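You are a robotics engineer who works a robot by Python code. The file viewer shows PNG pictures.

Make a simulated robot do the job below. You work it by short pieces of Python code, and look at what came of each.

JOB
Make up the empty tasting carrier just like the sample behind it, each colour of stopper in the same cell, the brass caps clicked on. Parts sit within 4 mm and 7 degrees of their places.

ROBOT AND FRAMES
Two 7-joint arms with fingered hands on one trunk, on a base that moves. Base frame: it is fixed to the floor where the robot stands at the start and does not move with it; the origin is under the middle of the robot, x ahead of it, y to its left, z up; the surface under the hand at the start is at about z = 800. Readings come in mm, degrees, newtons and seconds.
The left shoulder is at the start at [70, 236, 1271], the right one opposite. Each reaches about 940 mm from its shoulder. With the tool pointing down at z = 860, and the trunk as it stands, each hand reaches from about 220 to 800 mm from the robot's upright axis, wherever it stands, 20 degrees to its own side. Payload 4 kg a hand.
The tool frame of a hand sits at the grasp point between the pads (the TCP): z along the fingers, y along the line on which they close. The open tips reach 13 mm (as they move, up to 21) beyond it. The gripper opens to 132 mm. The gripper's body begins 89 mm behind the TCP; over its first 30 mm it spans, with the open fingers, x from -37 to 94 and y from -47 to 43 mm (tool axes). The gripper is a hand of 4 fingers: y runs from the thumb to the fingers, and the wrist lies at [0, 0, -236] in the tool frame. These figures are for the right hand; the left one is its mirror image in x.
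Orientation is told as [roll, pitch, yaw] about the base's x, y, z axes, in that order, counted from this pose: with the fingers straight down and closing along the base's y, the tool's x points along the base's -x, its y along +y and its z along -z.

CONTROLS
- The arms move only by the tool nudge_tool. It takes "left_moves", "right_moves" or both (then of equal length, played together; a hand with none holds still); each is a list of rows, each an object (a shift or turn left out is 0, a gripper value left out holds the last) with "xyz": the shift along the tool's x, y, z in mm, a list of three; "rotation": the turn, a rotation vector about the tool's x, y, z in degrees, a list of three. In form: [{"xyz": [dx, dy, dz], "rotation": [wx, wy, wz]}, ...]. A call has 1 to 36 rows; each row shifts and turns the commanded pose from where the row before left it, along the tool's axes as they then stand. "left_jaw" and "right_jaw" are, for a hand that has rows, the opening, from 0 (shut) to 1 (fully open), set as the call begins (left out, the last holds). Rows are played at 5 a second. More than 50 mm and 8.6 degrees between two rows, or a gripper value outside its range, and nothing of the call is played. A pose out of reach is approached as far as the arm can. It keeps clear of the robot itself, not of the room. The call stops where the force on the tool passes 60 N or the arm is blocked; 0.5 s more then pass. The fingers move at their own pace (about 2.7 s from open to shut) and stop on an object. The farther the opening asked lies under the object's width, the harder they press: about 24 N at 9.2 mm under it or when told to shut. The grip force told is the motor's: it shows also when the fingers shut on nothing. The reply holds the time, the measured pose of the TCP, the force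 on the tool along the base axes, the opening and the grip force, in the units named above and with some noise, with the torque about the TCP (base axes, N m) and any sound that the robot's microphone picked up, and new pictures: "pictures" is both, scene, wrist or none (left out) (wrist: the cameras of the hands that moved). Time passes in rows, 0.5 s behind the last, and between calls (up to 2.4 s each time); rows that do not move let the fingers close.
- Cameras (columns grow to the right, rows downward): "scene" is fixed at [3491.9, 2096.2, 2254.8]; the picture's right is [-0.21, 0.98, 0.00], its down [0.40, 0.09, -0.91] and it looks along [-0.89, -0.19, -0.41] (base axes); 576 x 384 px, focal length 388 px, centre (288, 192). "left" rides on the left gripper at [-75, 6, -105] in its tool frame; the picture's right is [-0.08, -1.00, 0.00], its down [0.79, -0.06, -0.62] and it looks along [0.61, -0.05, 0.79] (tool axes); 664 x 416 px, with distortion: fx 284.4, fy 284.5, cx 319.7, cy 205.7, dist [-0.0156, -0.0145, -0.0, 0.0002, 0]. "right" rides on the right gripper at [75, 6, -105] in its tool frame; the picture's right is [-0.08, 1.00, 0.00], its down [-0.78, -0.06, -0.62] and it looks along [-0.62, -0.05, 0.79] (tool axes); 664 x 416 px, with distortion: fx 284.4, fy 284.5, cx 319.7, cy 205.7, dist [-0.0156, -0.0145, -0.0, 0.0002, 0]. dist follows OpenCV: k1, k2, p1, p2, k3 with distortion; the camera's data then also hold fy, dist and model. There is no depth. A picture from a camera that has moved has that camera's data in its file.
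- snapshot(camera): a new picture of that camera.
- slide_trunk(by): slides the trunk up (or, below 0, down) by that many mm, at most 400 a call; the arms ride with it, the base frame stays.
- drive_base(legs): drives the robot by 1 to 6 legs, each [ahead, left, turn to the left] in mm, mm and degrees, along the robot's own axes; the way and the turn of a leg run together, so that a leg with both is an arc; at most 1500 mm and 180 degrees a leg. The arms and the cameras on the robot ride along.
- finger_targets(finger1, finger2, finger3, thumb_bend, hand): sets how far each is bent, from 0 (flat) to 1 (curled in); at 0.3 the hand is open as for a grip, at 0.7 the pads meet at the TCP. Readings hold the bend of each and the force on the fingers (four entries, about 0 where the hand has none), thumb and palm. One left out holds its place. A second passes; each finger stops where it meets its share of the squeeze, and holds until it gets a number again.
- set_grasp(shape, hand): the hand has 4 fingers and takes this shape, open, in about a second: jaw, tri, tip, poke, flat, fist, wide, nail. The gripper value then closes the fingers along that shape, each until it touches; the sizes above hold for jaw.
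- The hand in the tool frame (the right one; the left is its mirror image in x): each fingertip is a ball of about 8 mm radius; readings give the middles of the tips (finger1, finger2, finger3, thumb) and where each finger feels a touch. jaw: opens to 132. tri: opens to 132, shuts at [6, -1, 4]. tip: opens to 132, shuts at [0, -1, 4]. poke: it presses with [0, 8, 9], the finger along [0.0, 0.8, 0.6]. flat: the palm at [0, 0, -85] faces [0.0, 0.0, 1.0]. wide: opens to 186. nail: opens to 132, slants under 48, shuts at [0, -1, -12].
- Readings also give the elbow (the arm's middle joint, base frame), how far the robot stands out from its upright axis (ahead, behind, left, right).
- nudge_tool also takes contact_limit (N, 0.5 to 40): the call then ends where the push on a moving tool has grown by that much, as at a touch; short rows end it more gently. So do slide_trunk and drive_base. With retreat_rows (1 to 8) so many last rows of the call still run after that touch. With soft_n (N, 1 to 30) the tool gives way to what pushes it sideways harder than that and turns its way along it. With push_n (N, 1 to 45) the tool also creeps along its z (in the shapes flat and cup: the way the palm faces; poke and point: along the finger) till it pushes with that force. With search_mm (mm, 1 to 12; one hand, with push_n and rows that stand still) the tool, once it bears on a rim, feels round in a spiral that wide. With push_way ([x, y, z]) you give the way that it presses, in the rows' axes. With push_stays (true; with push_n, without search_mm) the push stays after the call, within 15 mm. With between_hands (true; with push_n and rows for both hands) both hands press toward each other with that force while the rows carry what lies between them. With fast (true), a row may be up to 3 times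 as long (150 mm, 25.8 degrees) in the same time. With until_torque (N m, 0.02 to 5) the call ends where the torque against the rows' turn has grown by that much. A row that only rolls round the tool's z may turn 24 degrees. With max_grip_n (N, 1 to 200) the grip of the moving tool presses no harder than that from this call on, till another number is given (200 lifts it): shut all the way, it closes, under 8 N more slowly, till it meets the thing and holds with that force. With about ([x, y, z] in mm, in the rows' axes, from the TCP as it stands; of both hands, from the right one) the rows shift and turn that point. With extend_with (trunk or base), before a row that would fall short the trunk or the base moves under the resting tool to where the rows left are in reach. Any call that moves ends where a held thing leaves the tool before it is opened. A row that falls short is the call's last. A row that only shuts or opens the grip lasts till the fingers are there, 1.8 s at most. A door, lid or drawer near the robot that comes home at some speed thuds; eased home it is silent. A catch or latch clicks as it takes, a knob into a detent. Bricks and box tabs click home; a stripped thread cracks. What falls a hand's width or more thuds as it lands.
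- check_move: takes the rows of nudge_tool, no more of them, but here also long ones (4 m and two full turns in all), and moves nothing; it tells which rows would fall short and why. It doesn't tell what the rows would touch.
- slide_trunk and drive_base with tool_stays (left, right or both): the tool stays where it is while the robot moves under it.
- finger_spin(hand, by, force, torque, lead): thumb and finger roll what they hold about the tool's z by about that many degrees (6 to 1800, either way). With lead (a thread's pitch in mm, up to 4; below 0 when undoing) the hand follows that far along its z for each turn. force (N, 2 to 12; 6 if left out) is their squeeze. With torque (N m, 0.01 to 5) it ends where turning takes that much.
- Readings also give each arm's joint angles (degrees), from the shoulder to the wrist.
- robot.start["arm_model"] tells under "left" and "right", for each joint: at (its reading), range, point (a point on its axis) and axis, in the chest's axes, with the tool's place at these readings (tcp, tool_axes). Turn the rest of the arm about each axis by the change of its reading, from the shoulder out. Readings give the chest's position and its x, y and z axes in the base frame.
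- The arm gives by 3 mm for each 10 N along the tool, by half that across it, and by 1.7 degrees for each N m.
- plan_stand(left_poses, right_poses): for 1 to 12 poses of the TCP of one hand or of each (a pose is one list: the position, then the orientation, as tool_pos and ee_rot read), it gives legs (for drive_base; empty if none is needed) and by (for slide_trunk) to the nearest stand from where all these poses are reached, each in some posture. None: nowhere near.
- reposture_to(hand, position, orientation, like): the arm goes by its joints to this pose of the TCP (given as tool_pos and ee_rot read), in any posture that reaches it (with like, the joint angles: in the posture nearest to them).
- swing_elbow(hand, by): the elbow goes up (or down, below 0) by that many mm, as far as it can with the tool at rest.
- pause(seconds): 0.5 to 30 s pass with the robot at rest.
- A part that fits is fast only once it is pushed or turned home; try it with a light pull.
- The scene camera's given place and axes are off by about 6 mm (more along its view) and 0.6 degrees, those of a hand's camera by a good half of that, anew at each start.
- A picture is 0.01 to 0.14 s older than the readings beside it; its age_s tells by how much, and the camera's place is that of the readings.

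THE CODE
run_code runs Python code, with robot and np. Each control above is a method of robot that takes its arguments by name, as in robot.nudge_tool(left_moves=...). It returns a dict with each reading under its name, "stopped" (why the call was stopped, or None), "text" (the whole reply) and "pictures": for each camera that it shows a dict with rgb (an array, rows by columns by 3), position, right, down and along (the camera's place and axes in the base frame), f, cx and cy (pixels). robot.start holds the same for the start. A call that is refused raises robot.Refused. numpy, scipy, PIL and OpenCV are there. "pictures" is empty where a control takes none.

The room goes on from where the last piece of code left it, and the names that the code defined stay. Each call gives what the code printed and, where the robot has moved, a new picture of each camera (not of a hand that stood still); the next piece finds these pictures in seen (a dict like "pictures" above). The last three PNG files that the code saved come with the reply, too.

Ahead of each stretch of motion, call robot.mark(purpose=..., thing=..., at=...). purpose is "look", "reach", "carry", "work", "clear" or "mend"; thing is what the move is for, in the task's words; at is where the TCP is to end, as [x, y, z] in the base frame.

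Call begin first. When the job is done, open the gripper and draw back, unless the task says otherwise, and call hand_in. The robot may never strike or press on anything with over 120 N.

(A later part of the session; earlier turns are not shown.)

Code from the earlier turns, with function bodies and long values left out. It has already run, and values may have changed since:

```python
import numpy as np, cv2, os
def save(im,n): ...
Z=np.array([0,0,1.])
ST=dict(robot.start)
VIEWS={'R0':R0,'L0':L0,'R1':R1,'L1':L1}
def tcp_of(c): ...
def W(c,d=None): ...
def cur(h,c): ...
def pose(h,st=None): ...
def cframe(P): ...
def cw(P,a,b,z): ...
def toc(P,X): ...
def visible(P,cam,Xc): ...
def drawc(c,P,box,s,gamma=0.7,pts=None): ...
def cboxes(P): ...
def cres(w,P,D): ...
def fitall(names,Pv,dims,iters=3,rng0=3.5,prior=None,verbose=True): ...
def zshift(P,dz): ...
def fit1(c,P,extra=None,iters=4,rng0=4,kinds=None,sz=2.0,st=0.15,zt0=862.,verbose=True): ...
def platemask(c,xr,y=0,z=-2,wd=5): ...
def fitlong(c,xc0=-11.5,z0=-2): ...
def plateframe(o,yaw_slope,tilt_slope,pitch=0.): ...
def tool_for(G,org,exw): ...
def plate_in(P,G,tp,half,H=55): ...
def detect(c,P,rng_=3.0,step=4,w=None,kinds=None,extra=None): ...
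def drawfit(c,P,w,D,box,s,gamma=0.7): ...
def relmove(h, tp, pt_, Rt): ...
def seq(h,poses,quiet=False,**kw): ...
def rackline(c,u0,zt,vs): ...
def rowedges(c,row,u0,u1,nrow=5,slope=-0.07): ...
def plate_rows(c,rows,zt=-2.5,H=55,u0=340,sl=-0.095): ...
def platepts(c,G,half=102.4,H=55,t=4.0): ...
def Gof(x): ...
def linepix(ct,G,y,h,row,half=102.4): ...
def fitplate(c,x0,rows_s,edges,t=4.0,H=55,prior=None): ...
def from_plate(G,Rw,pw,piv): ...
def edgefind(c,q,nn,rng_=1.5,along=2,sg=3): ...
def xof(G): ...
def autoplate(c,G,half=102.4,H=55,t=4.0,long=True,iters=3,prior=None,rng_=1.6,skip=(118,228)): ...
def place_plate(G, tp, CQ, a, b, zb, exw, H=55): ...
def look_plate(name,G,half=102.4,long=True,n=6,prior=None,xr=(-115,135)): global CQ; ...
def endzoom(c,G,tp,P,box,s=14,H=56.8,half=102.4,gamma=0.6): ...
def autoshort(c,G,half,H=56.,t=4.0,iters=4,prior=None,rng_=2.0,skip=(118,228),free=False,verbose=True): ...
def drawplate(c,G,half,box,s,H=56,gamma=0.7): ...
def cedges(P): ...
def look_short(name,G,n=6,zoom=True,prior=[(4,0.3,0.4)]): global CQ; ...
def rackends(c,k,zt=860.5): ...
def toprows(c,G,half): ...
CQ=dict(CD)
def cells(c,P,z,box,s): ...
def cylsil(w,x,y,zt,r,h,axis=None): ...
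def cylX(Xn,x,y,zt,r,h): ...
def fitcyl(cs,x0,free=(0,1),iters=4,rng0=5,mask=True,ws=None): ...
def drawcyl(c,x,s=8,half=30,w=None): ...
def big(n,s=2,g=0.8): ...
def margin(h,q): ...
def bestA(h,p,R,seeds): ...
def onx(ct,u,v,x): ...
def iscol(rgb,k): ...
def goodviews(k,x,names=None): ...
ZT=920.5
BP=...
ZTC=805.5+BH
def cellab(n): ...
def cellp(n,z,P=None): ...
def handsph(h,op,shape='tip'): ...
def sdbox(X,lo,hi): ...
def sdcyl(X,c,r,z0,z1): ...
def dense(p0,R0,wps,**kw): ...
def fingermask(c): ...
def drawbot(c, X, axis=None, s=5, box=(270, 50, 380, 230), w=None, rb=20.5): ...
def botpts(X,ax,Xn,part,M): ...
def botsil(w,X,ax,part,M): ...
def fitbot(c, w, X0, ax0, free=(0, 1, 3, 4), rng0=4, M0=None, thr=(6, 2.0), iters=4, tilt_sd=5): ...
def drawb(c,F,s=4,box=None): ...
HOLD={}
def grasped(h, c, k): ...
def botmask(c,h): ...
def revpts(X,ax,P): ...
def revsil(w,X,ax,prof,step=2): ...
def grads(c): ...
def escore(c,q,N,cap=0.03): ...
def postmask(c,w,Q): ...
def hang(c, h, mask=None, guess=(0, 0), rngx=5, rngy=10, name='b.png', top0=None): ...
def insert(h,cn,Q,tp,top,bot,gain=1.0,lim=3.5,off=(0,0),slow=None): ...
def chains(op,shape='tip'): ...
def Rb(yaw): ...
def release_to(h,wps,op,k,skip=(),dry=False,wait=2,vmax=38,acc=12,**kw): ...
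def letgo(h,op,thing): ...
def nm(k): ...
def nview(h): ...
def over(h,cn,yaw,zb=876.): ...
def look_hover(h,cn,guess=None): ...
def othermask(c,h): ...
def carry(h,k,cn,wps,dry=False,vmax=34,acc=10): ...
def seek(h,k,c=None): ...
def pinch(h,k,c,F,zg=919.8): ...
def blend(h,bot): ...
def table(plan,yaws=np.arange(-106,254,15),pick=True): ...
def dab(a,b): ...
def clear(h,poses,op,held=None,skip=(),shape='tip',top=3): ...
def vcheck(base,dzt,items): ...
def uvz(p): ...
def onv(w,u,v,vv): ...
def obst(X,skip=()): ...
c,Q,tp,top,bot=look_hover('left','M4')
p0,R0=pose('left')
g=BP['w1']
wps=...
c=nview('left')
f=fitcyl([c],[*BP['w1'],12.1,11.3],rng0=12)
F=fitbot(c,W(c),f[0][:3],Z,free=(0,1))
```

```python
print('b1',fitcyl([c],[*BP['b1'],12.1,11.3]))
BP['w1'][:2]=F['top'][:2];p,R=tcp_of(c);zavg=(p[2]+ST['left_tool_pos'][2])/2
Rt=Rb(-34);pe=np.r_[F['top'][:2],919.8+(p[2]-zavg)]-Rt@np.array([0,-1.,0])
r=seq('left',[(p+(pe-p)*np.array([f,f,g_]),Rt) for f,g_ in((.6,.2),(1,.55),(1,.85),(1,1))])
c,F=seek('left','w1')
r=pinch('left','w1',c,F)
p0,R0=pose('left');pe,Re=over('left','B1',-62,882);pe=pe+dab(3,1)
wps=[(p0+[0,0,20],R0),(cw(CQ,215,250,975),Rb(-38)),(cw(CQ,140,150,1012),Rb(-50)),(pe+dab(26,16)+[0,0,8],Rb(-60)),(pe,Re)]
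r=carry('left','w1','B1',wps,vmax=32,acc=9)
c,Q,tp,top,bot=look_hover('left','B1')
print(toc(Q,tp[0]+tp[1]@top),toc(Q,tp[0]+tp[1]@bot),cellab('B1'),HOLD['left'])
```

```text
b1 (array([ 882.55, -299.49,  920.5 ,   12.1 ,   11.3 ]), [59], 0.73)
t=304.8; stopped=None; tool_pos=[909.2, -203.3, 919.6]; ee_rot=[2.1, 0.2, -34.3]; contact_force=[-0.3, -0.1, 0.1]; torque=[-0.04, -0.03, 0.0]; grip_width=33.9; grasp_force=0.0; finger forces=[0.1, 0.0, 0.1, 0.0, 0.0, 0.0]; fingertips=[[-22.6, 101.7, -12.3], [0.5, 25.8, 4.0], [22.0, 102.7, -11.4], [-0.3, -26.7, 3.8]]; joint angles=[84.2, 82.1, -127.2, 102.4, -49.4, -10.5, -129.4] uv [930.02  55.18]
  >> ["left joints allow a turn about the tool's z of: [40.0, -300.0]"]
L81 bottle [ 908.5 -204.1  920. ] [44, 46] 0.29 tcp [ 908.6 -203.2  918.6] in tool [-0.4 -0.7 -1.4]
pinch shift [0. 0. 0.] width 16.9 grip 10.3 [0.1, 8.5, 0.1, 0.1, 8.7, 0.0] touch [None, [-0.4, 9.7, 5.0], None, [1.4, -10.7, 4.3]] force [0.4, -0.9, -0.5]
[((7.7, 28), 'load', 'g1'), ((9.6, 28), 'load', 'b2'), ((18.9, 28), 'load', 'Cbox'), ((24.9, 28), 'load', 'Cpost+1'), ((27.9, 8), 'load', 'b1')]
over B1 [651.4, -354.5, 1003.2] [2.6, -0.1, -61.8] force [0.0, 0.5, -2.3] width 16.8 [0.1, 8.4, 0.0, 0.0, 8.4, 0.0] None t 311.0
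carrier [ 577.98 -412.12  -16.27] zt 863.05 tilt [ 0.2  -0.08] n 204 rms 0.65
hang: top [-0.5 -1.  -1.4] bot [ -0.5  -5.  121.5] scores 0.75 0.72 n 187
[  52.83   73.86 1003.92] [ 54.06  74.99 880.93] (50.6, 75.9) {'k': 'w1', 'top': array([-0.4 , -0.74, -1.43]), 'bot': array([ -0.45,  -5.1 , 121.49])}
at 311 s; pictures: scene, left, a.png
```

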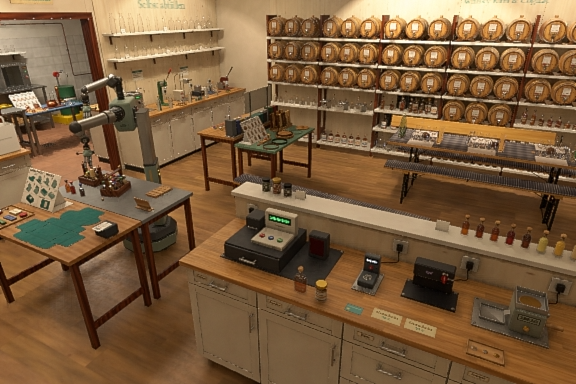

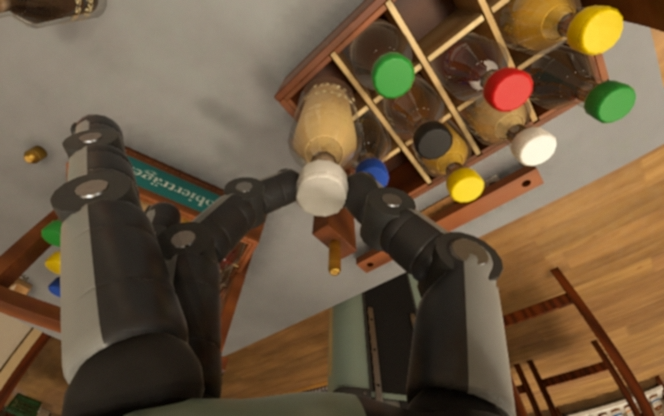

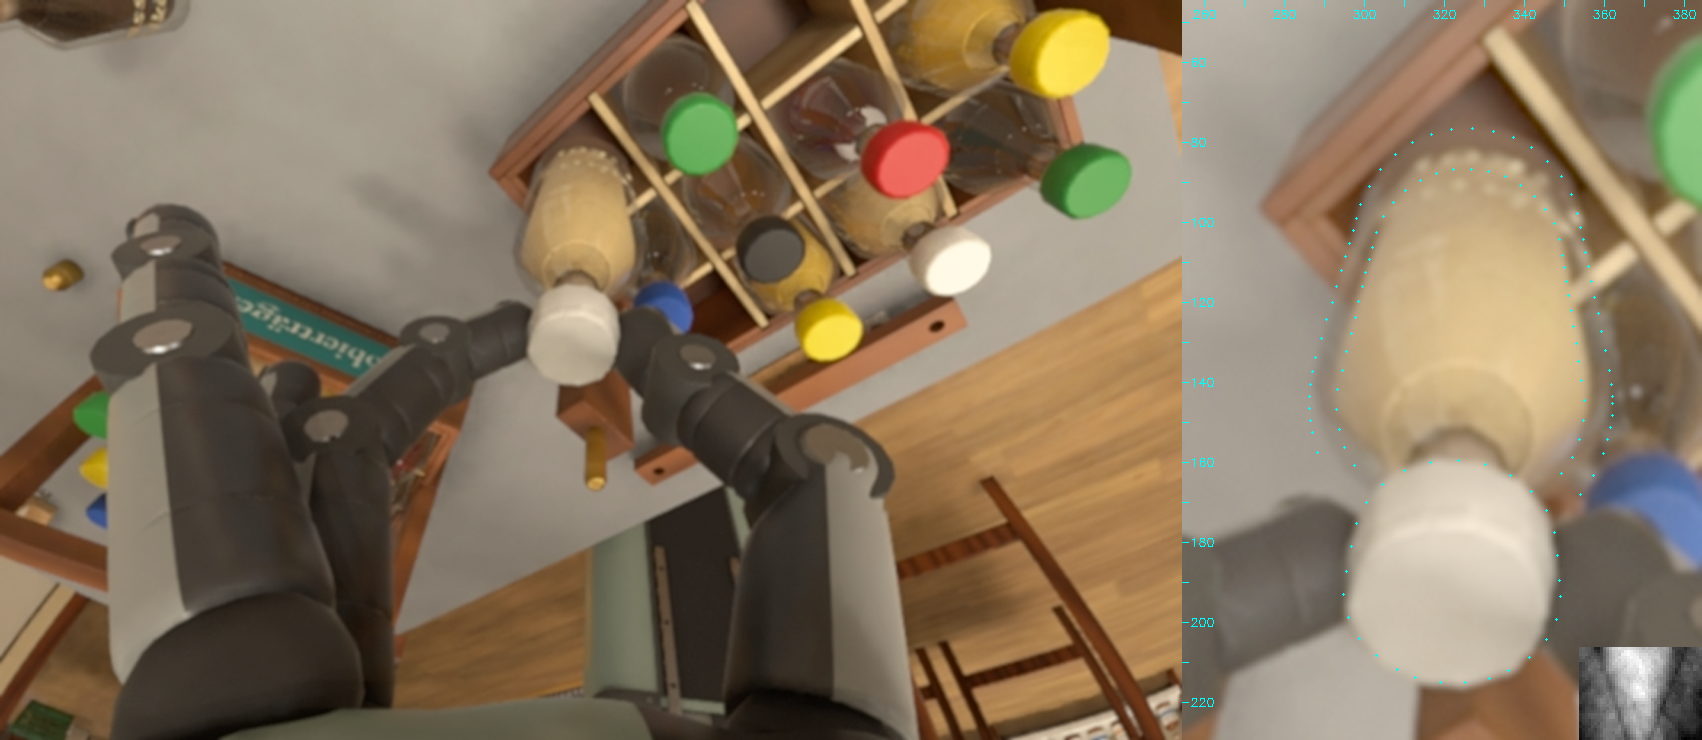

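```python
r=insert('left','B1',Q,tp,top,blend('left',bot))
assert r['left_tool_pos'][2]<931
BP['w1']=cellp('B1',ZTC);BP['b1'][:2]=(883,-300.5)
p0,R0=pose('left');g=BP['b1']
wps=[(p0+[0,0,22],R0),(cw(CQ,90,95,970),Rb(-55)),(cw(CQ,190,150,972),Rb(-42)),(np.r_[g[:2]+[-14,-4],958],Rb(-35)),(np.r_[g[:2],942],Rb(-34)),(np.r_[g[:2],921.5],Rb(-34))]
release_to('left',wps,41,'b1',dry=True)
letgo('left',41,nm('w1'))
robot.mark(purpose='reach',thing=nm('b1'),at=[*g[:2],920.])
r=release_to('left',wps,41,'b1',wait=0,vmax=32)
c,F=seek('left','b1')
```

```text
top [  52.8   73.9 1003.9] bot [ 54.   75.  880.9] cell [50.6 75.9] turn [-0.4  0.7  0. ]
t=315.6; stopped=stopped in row 20 (left hand): the force on the tool changed by as much as was asked; the commanded pose now lies on the row's line, as far along as the tool got; tool_pos=[648.9, -354.1, 927.0]; ee_rot=[2.0, -0.1, -61.7]; contact_force=[-0.1, 0.3, -0.3]; torque=[0.02, 0.02, 0.01]; grip_width=17.0; grasp_force=10.2; finger forces=[0.0, 9.0, 0.0, 0.1, 9.0, 0.0]; fingertips=[[-22.9, 89.4, -1.4], [-0.1, 15.2, 5.5], [22.7, 77.1, 3.9], [0.2, -18.2, 3.3]]; joint angles=[75.7, 43.6, -115.8, 115.3, -62.9, -25.0, -105.6] uv [ 721.37 -161.52]
  >> ["left joints allow a turn about the tool's z of: [70.0, -280.0]", "stopped in row 20 (left hand): the force on the tool changed by as much as was asked; the commanded pose now lies on the row's line, as far along as the tool got"]
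rows 20 foot above floor -0.1 [None, [0.2, 10.5, 4.8], None, [0.8, -11.2, 2.5]]
[((7.4, 25), 'hand', 'b1'), ((9.1, 0), 'hand', 'w1'), ((14.9, 0), 'hand', 'g1'), ((15.3, 0), 'hand', 'b2')]
rows 13
let go: width 40.4 force [0.2, 0.4, 0.2] fingers [0.0, 0.0, 0.0, 0.1, 0.1, 0.0] t 317.3
[((7.4, 24), 'hand', 'b1'), ((9.4, 0), 'hand', 'w1'), ((15.1, 0), 'hand', 'g1'), ((15.4, 0), 'hand', 'b2')]
t=320.9; stopped=None; tool_pos=[882.6, -299.5, 921.8]; ee_rot=[2.2, 0.3, -34.1]; contact_force=[0.4, 0.1, -0.5]; torque=[0.02, 0.01, -0.01]; grip_width=40.4; grasp_force=0.1; finger forces=[0.1, 0.0, 0.0, 0.0, 0.1, 0.0]; fingertips=[[-23.1, 103.3, -11.8], [0.2, 28.4, 4.9], [22.5, 102.7, -12.1], [-0.7, -30.1, 4.0]]; joint angles=[75.9, 68.7, -114.0, 96.4, -55.4, -9.8, -120.3] uv [930.96 -44.62]
  >> ["left joints allow a turn about the tool's z of: [50.0, -300.0]"]
  rows 12 err [-0.4  1.   0.3]
L83 bottle [ 883.4 -298.9  919.5] [59, 57] 0.31 tcp [ 883.2 -299.1  919.7] in tool [-0.   0.2  0.3]
at 321 s; pictures: scene, left, a.png
```

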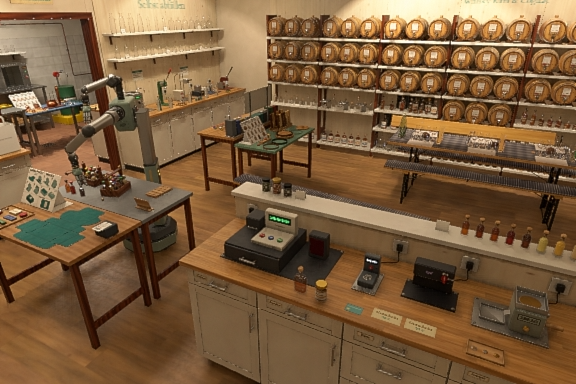

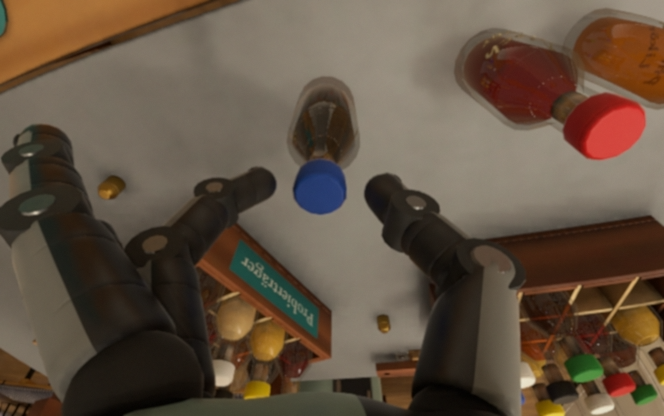

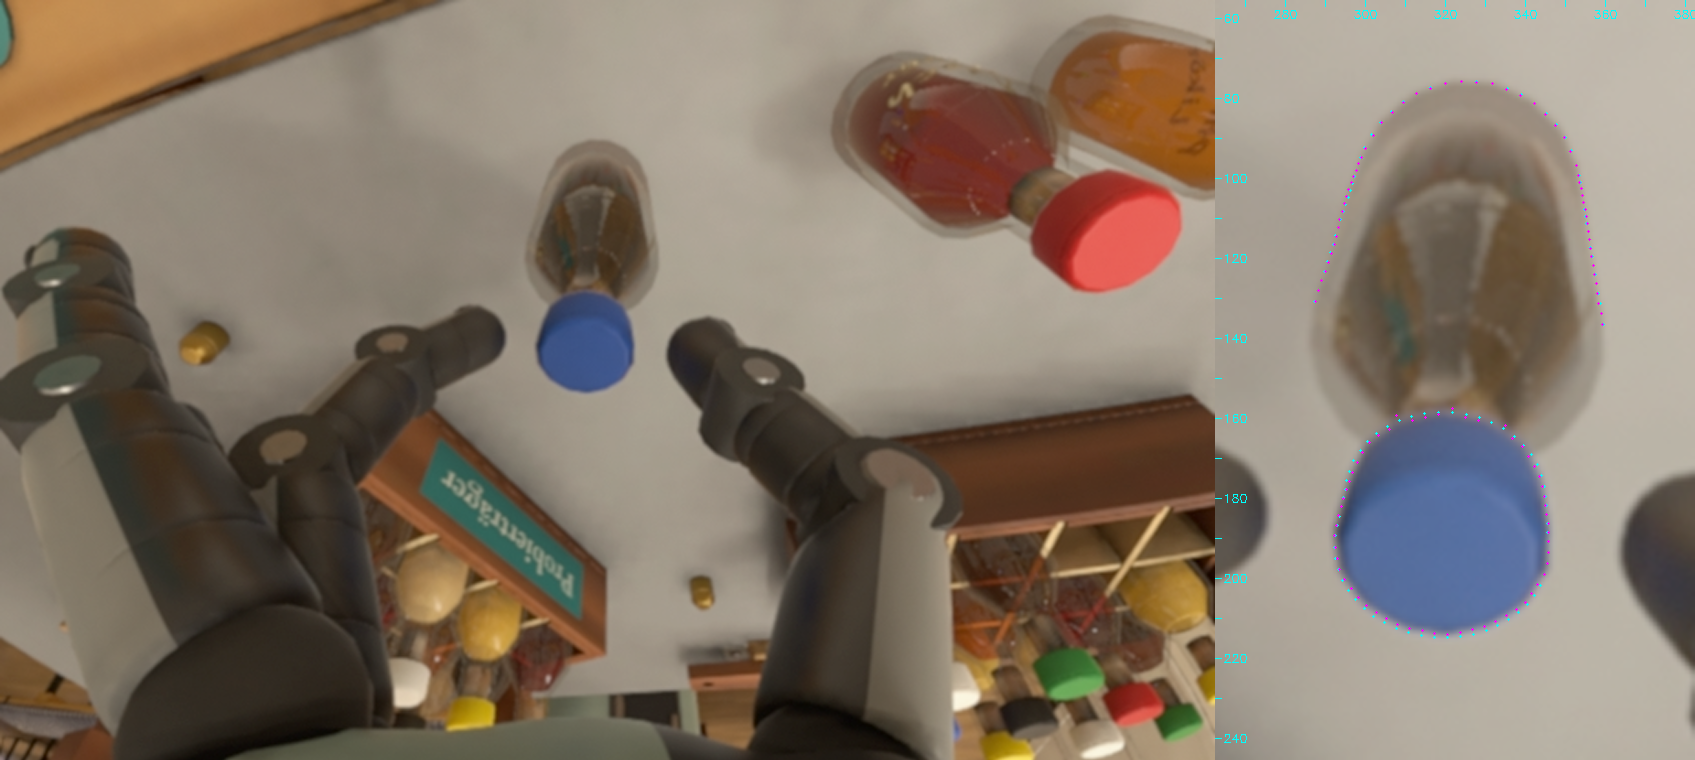

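```python
print('r2',fitcyl([c],[*BP['r2'],12.1,11.3]))
r=pinch('left','b1',c,F)
p0,R0=pose('left');pe,Re=over('left','B4',-16.5,880);pe=pe+dab(3,0)
wps=[(p0+[0,0,20],R0),(cw(CQ,228,155,972),Rb(-31)),(cw(CQ,160,55,1005),Rb(-25)),(pe+dab(34,16)+[0,0,8],Rb(-18)),(pe,Re)]
r=carry('left','b1','B4',wps,vmax=32,acc=9)
c,Q,tp,top,bot=look_hover('left','B4')
print(toc(Q,tp[0]+tp[1]@top),toc(Q,tp[0]+tp[1]@bot),cellab('B4'),HOLD['left'])
```

```text
r2 (array([ 857.35, -414.71,  920.5 ,   12.1 ,   11.3 ]), [52], 0.61)
pinch shift [-0.   1.2  1. ] width 17.6 grip 9.7 [0.0, 9.0, 0.0, 0.0, 9.1, 0.1] touch [None, [-1.2, 10.5, 4.7], None, [-2.0, -10.1, 4.0]] force [-0.7, 0.8, -0.7]
[((9.6, 32), 'load', 'y1'), ((16.9, 32), 'load', 'Cbox'), ((25.1, 32), 'load', 'Cpost-1'), ((29.7, 32), 'load', 'r1'), ((32.8, 10), 'load', 'r2')]
over B4 [607.1, -499.6, 1002.5] [2.4, -0.2, -16.3] force [-0.2, -0.1, -2.9] width 17.1 [0.0, 8.6, 0.1, 0.0, 8.6, 0.0] None t 327.0
carrier [ 577.96 -411.28  -16.5 ] zt 862.81 tilt [0.09 0.05] n 286 rms 0.37
hang: top [-0.7  0.1 -0.7] bot [ -1.5  -3.7 122.2] scores 0.74 0.79 n 165
[  53.66  -75.59 1001.73] [ 54.75 -73.98 878.75] (50.6, -75.9) {'k': 'b1', 'top': array([ 0.  , -1.  , -0.69]), 'bot': array([ -0.76,  -6.01, 122.2 ])}
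at 327 s; pictures: scene, left, a.png
```

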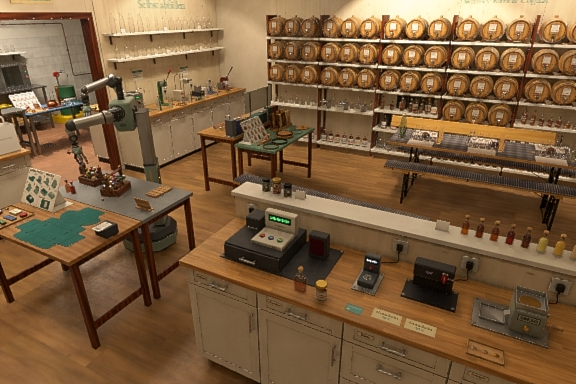

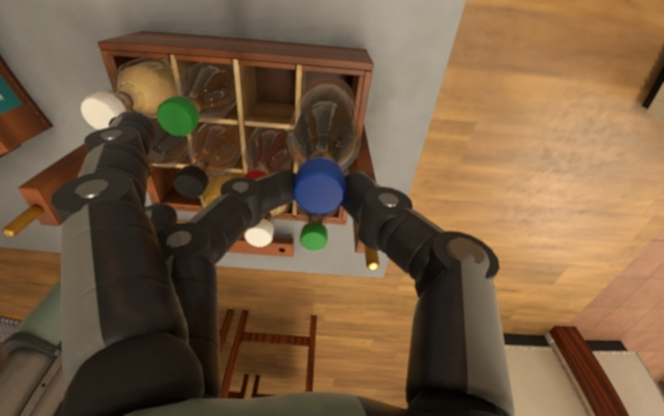

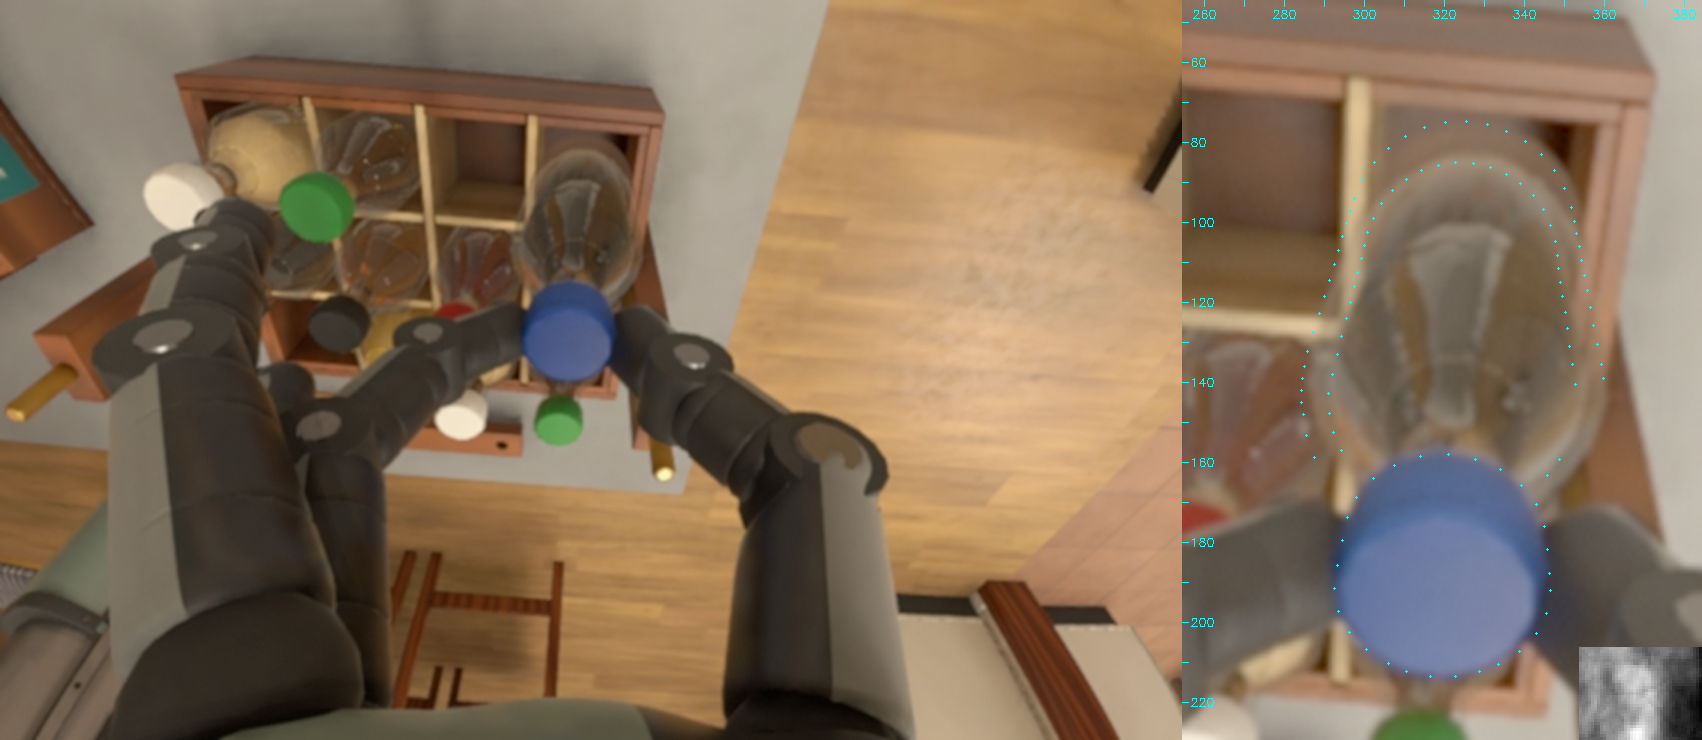

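```python
b=blend('left',bot);b[1]=-4.5
r=insert('left','B4',Q,tp,top,b)
assert r['left_tool_pos'][2]<931
BP['b1']=cellp('B4',ZTC);BP['k1'][:2]=(834.7,-484.5);BP['r2'][:2]=(856,-415)
p0,R0=pose('left');g=BP['k1']
wps=[(p0+[0,0,26],R0),(cw(CQ,95,-66,975),Rb(-28)),(cw(CQ,185,-32,980),Rb(-54)),(np.r_[g[:2]+[-14,-1],964],Rb(-72)),(np.r_[g[:2],944],Rb(-74)),(np.r_[g[:2],921.5],Rb(-74))]
release_to('left',wps,41,'k1',dry=True)
letgo('left',41,nm('b1'))
robot.mark(purpose='reach',thing=nm('k1'),at=[*g[:2],920.])
r=release_to('left',wps,41,'k1',wait=0,vmax=32)
c,F=seek('left','k1')
```

```text
top [  53.7  -75.6 1001.7] bot [ 54.4 -74.8 878.7] cell [ 50.6 -75.9] turn [-0.3  0.4  0. ]
t=331.7; stopped=stopped in row 20 (left hand): the force on the tool changed by as much as was asked; the commanded pose now lies on the row's line, as far along as the tool got; tool_pos=[604.7, -499.2, 928.8]; ee_rot=[1.9, -0.1, -16.4]; contact_force=[-0.3, 0.4, -0.9]; torque=[0.01, 0.01, 0.0]; grip_width=17.1; grasp_force=9.9; finger forces=[0.0, 8.5, 0.0, 0.1, 8.8, 0.0]; fingertips=[[-23.2, 78.0, 4.1], [-0.6, 16.0, 5.4], [23.4, 78.8, 3.3], [-0.2, -17.0, 4.0]]; joint angles=[77.0, 22.9, -110.7, 87.9, -65.4, -10.3, -63.9] uv [ 718.87 -313.18]
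  >> ["left joints allow a turn about the tool's z of: [120.0, -240.0]", "stopped in row 20 (left hand): the force on the tool changed by as much as was asked; the commanded pose now lies on the row's line, as far along as the tool got"]
rows 20 foot above floor 1.2 [None, [-0.9, 11.4, 4.5], None, [-2.1, -9.9, 3.3]]
[((7.4, 28), 'hand', 'k1'), ((9.7, 0), 'hand', 'b1'), ((14.1, 0), 'hand', 'g1'), ((17.1, 0), 'hand', 'k2')]
rows 14
let go: width 42.0 force [-0.1, -0.8, -0.2] fingers [0.0, 0.0, 0.1, 0.0, 0.0, 0.0] t 333.4
[((7.4, 28), 'hand', 'k1'), ((10.0, 0), 'hand', 'b1'), ((13.7, 0), 'hand', 'g1'), ((16.7, 0), 'hand', 'k2')]
t=336.8; stopped=None; tool_pos=[833.5, -484.2, 917.6]; ee_rot=[2.0, 0.1, -74.1]; contact_force=[-0.6, -1.2, 0.2]; torque=[0.01, -0.01, 0.01]; grip_width=42.0; grasp_force=0.0; finger forces=[0.0, 0.1, 0.1, 0.0, 0.0, 0.0]; fingertips=[[-23.2, 101.7, -12.2], [0.5, 28.5, 4.9], [23.4, 101.1, -10.5], [0.0, -31.5, 3.0]]; joint angles=[84.9, 37.6, -126.4, 75.0, -51.7, 3.9, -145.8] uv [ 934.68 -235.7 ]
  >> ["left joints allow a turn about the tool's z of: [30.0, -340.0]"]
  rows 12 err [-1.2  0.3 -3.9]
L85 bottle [ 833.4 -481.8  920.8] [43, 59] 0.24 tcp [ 833.7 -483.3  918.1] in tool [ 1.5  0.2 -2.6]
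at 337 s; pictures: scene, left, a.png
```

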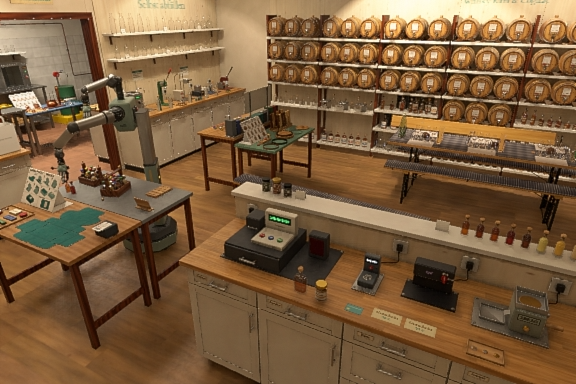

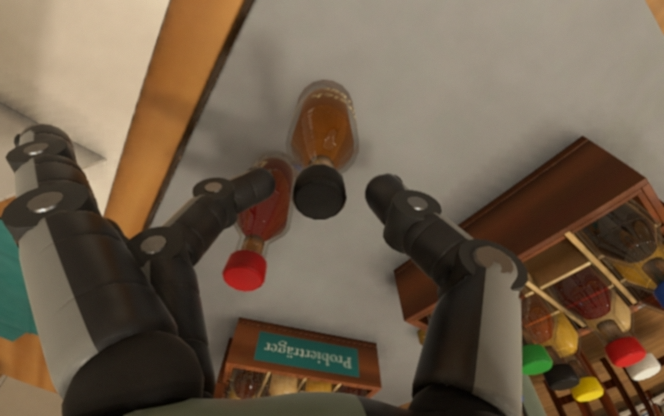

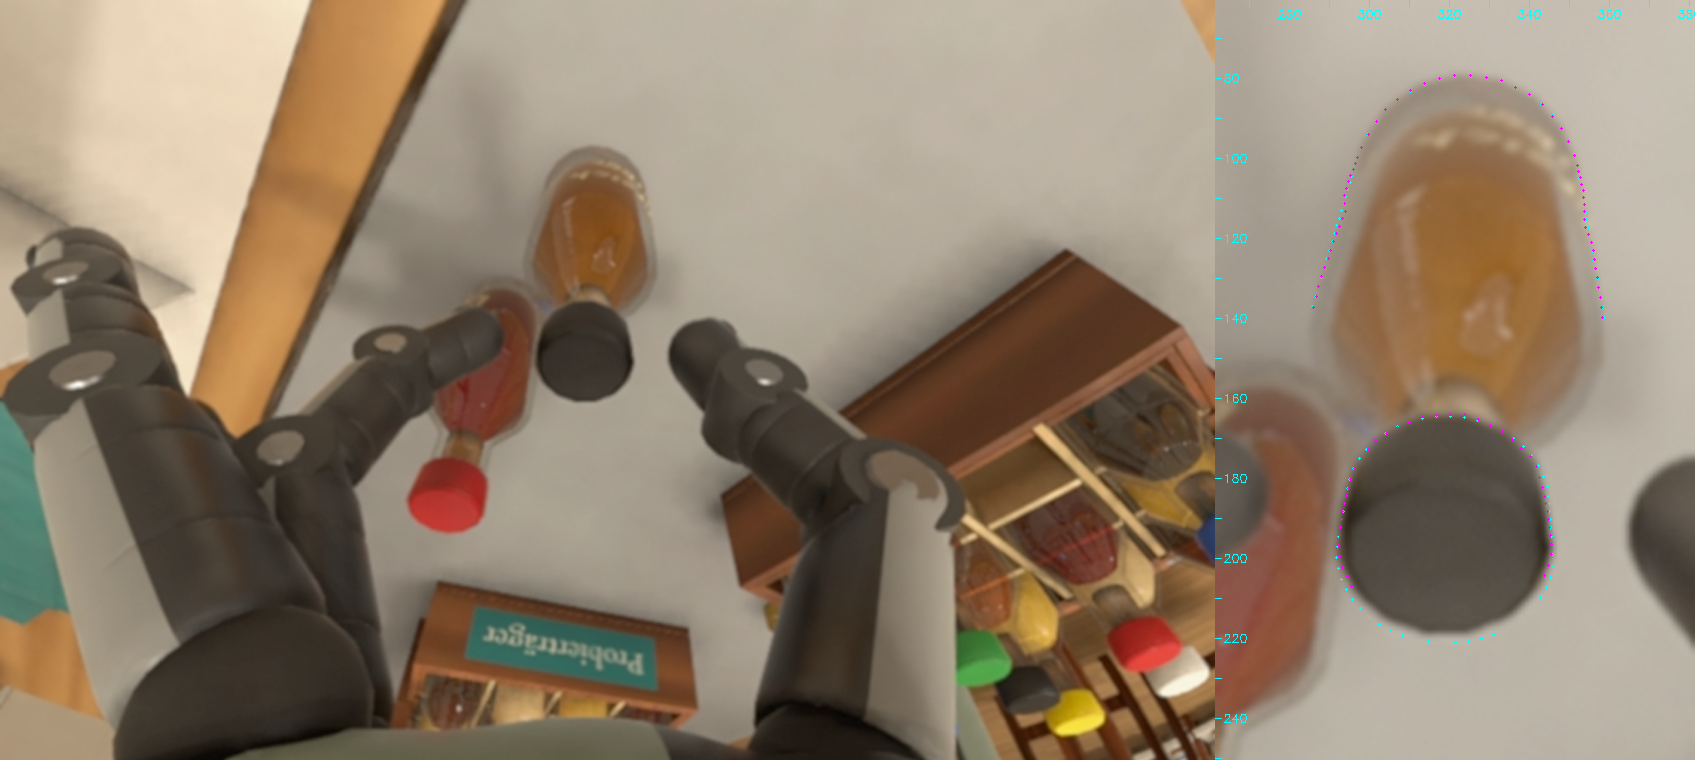

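```python
p,R=tcp_of(c)
for n in ('L61','L66','L68','L72','L74','L77','L81','L83','L85'):
    cc=VIEWS[n];pp,RR=tcp_of(cc);f=fitcyl([cc],[*pp[:2],ZT,12.1,11.3],rng0=9)
    G=fitbot(cc,W(cc),f[0][:3],Z,free=(0,1,2));print(n,(RR.T@(G['top']-pp)).round(1),round(G['top'][2],1),G['n'],G['med'])
save(drawb(c,G,4),'a.png')
```

```text
L61 [ 0.1 -1.6  0.8] 919.3 [60, 58] 0.3
L66 [-1.5 -3.  -0.2] 919.0 [54, 56] 0.37
L68 [ 0.2  2.1 -0.3] 918.7 [60, 58] 0.34
L72 [ 1.9 -0.7  1.3] 919.3 [60, 57] 0.22
L74 [1.2 2.5 1.3] 919.8 [57, 56] 0.39
L77 [ 4.3 -0.2  3.3] 918.3 [60, 54] 0.21
L81 [ 0.1 -0.8 -0.6] 919.1 [46, 46] 0.28
L83 [0.4 0.2 1.5] 918.2 [60, 57] 0.2
L85 [ 2.1  0.2 -0.5] 918.6 [60, 59] 0.32
at 337 s; pictures: a.png
```

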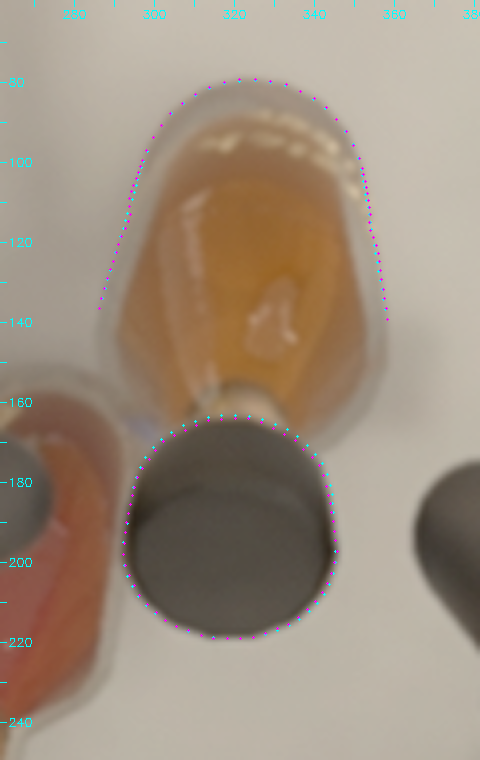

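```python
F=dict(F);F['top']=np.r_[G['top'][:2],920.1]
r=pinch('left','k1',c,F,zg=919.3)
p0,R0=pose('left');pe,Re=over('left','B3',-62,892);pe=pe+dab(4,0)
wps=[(p0+[0,0,22],R0),(cw(CQ,228,-4,980),Rb(-72)),(cw(CQ,150,-22,1018),Rb(-66)),(pe+dab(32,0)+[0,0,6],Re),(pe,Re)]
r=carry('left','k1','B3',wps,vmax=30,acc=9)
c,Q,tp,top,bot=look_hover('left','B3')
print(toc(Q,tp[0]+tp[1]@top),toc(Q,tp[0]+tp[1]@bot),cellab('B3'),HOLD['left'])
```

```text
pinch shift [ 2.1  1.2 -1.4] width 19.3 grip 9.8 [0.1, 7.6, 0.1, 0.0, 7.9, 0.1] touch [None, [-1.5, 10.6, 4.0], None, [-1.0, -10.7, 3.3]] force [0.2, -0.7, -0.3]
[((7.2, 21), 'load', 'b1'), ((7.4, 21), 'load', 'g1'), ((10.8, 21), 'load', 'r1'), ((27.2, 0), 'load', 'r2'), ((28.9, 21), 'load', 'Cbox')]
over B3 [624.3, -454.8, 1013.4] [2.3, 0.1, -62.1] force [0.6, 0.9, -2.9] width 19.1 [0.0, 7.7, 0.0, 0.0, 8.0, 0.0] None t 341.6
carrier [ 577.36 -411.88  -16.57] zt 863.38 tilt [-0.05 -0.  ] n 387 rms 0.56
hang: top [-0.1 -0.3 -0.5] bot [ -1.1  -6.4 122.3] scores 0.68 0.6 n 187
[  55.71  -27.53 1013.59] [ 55.62 -29.03 890.59] (50.6, -25.3) {'k': 'k1', 'top': array([ 0.  , -1.  , -0.54]), 'bot': array([ -0.25,  -5.14, 122.39])}
at 342 s; pictures: scene, left, a.png
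```

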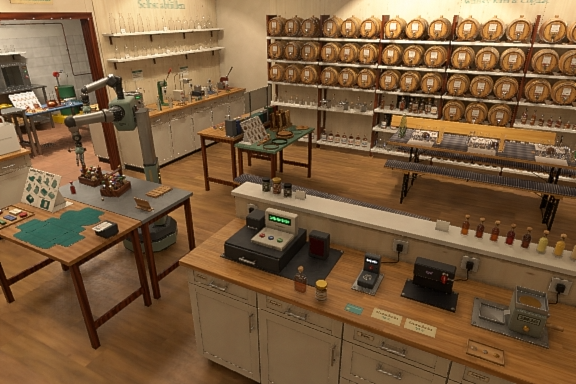

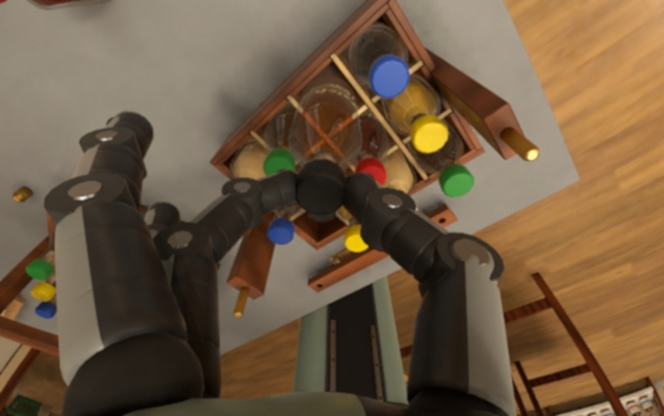

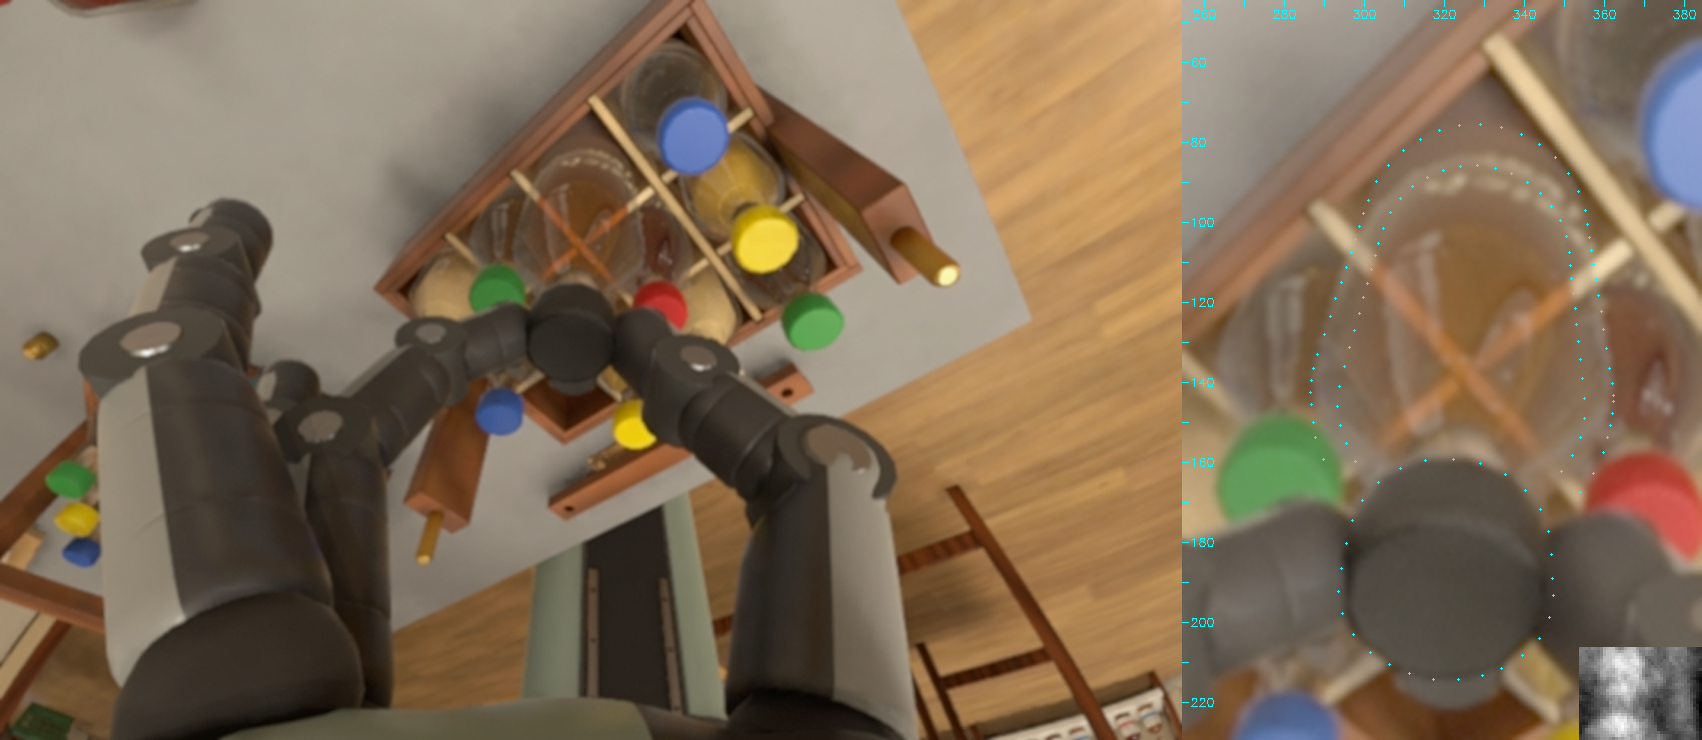

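```python
r=insert('left','B3',Q,tp,top,np.array([-1.1,-6.6,122.3]))
assert r['left_tool_pos'][2]<931
BP['k1']=cellp('B3',ZTC);BP['r2'][:2]=(855.6,-414)
p0,R0=pose('left');g=BP['r2']
wps=[(p0+[0,0,24],R0),(cw(CQ,95,-8,970),Rb(-54)),(cw(CQ,180,36,974),Rb(-36)),(np.r_[g[:2]+[-14,-3],960],Rb(-22)),(np.r_[g[:2],943],Rb(-20)),(np.r_[g[:2],921.5],Rb(-20))]
release_to('left',wps,41,'r2',dry=True)
letgo('left',41,nm('k1'))
robot.mark(purpose='reach',thing=nm('r2'),at=[*g[:2],920.])
r=release_to('left',wps,41,'r2',wait=0,vmax=32)
c,F=seek('left','r2')
```

```text
top [  55.7  -27.5 1013.6] bot [ 55.5 -29.1 890.6] cell [ 50.6 -25.3] turn [ 0.7 -0.3  0. ]
t=346.9; stopped=stopped in row 21 (left hand): the force on the tool changed by as much as was asked; the commanded pose now lies on the row's line, as far along as the tool got; tool_pos=[618.6, -450.0, 929.0]; ee_rot=[3.0, 0.5, -62.0]; contact_force=[0.2, -0.2, -2.6]; torque=[-0.03, 0.0, 0.02]; grip_width=19.3; grasp_force=10.1; finger forces=[0.0, 8.3, 0.0, 0.1, 8.6, 0.0]; fingertips=[[-22.8, 79.3, 3.1], [0.4, 16.1, 4.7], [22.8, 77.7, 4.5], [0.0, -17.6, 2.8]]; joint angles=[81.2, 26.7, -119.2, 98.7, -61.1, -12.9, -103.2] uv [ 718.67 -262.06]
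  >> ["left joints allow a turn about the tool's z of: [80.0, -280.0]", "stopped in row 21 (left hand): the force on the tool changed by as much as was asked; the commanded pose now lies on the row's line, as far along as the tool got"]
rows 21 foot above floor 0.5 [None, [-1.3, 10.3, 3.5], None, [-1.4, -10.4, 4.0]]
[((7.4, 25), 'hand', 'r2'), ((9.5, 0), 'hand', 'k1'), ((13.7, 0), 'hand', 'r1'), ((16.8, 0), 'hand', 'g1')]
rows 13
let go: width 42.0 force [0.0, -0.8, 0.7] fingers [0.0, 0.0, 0.1, 0.1, 0.0, 0.0] t 348.6
[((7.4, 25), 'hand', 'r2'), ((9.4, 0), 'hand', 'k1'), ((13.5, 0), 'hand', 'r1'), ((16.7, 0), 'hand', 'g1')]
t=351.4; stopped=None; tool_pos=[857.1, -414.1, 921.7]; ee_rot=[2.3, 0.3, -19.8]; contact_force=[0.5, -0.8, -0.1]; torque=[0.02, 0.0, 0.01]; grip_width=42.1; grasp_force=0.0; finger forces=[0.0, 0.1, 0.0, 0.0, 0.1, 0.0]; fingertips=[[-23.3, 100.6, -10.8], [-0.3, 28.2, 5.2], [23.4, 102.3, -11.7], [0.0, -29.4, 3.5]]; joint angles=[82.3, 50.3, -119.7, 83.8, -56.2, -1.4, -97.8] uv [ 938.04 -161.81]
  >> ["left joints allow a turn about the tool's z of: [80.0, -280.0]"]
  rows 12 err [ 1.5 -0.1  0.2]
L87 bottle [ 856.4 -412.6  919. ] [60, 58] 0.41 tcp [ 857.4 -412.1  918.6] in tool [ 0.8 -0.8 -0.4]
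at 351 s; pictures: scene, left, a.png
```

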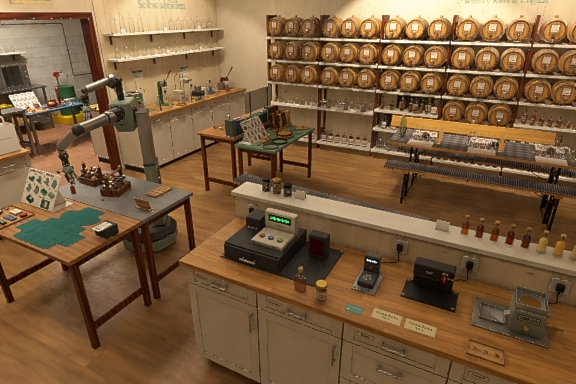

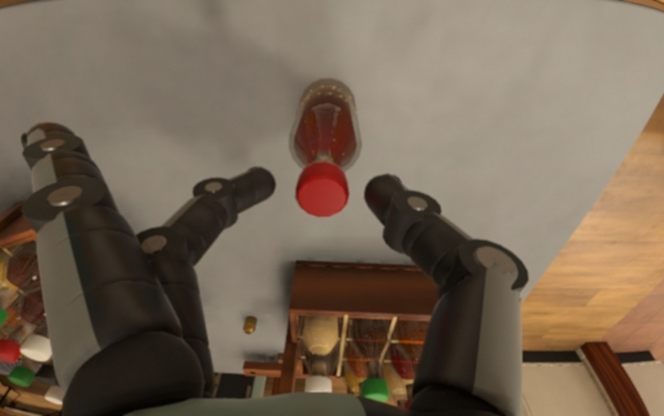

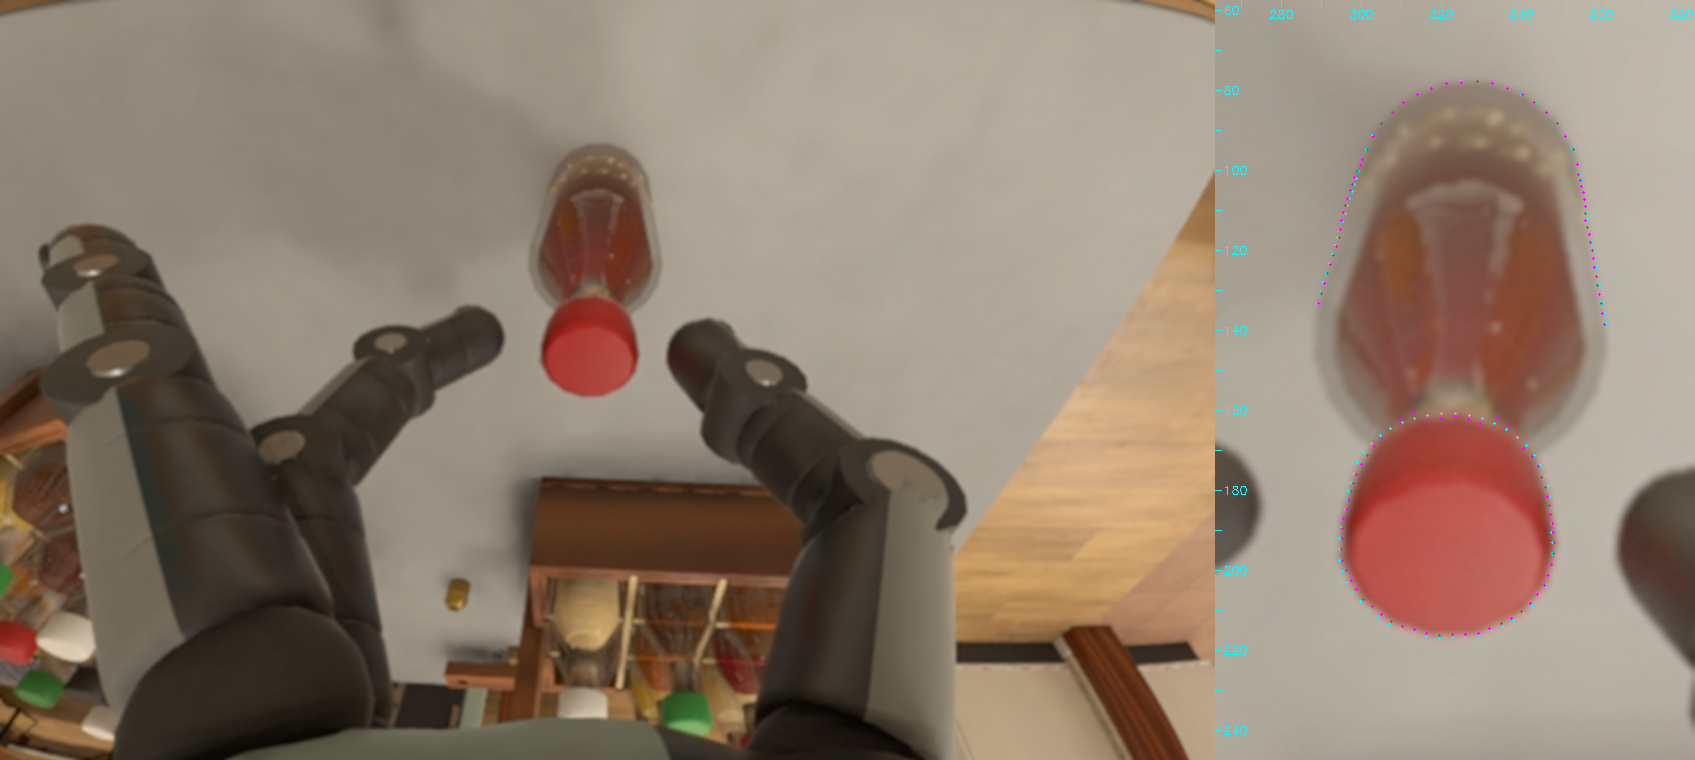

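```python
r=pinch('left','r2',c,F)
p0,R0=pose('left');pe,Re=over('left','F1',29,890);pe=pe+dab(-3,3)
wps=[(p0+[0,0,25],R0),(cw(CQ,225,70,1000),Rb(-12)),(cw(CQ,130,52,1064),Rb(6)),(cw(CQ,30,45,1072),Rb(22)),(cw(CQ,-38,62,1068),Re),(pe+[0,0,30],Re),(pe,Re)]
r=carry('left','r2','F1',wps,vmax=30,acc=9)
c,Q,tp,top,bot=look_hover('left','F1')
print(toc(Q,tp[0]+tp[1]@top),toc(Q,tp[0]+tp[1]@bot),cellab('F1'),HOLD['left'])
```

```text
pinch shift [0. 0. 0.] width 19.0 grip 10.1 [0.1, 8.3, 0.0, 0.1, 8.2, 0.1] touch [None, [-0.2, 9.3, 4.5], None, [1.3, -12.4, 3.1]] force [-0.6, 0.3, -0.6]
[((9.7, 37), 'load', 'y2'), ((9.8, 37), 'load', 'b2'), ((19.3, 22), 'load', 'g1'), ((19.6, 29), 'load', 'k2'), ((20.3, 23), 'load', 'w1')]
over F1 [546.7, -319.1, 1009.3] [2.2, -0.3, 28.7] force [-0.3, -0.4, -3.0] width 18.1 [0.1, 7.7, 0.1, 0.0, 7.4, 0.0] None t 357.7
carrier [ 578.33 -413.43  -16.26] zt 864.17 tilt [-0.01  0.02] n 181 rms 0.49
hang: top [ 1.3 -2.1 -0.4] bot [  1.8  -6.5 122.6] scores 0.72 0.65 n 181
[ -55.73   78.67 1009.54] [-55.82  78.96 886.54] (-50.6, 75.9) {'k': 'r2', 'top': array([ 0.78, -0.76, -0.37]), 'bot': array([  0.47,  -5.99, 122.52])}
at 358 s; pictures: scene, left, a.png
```

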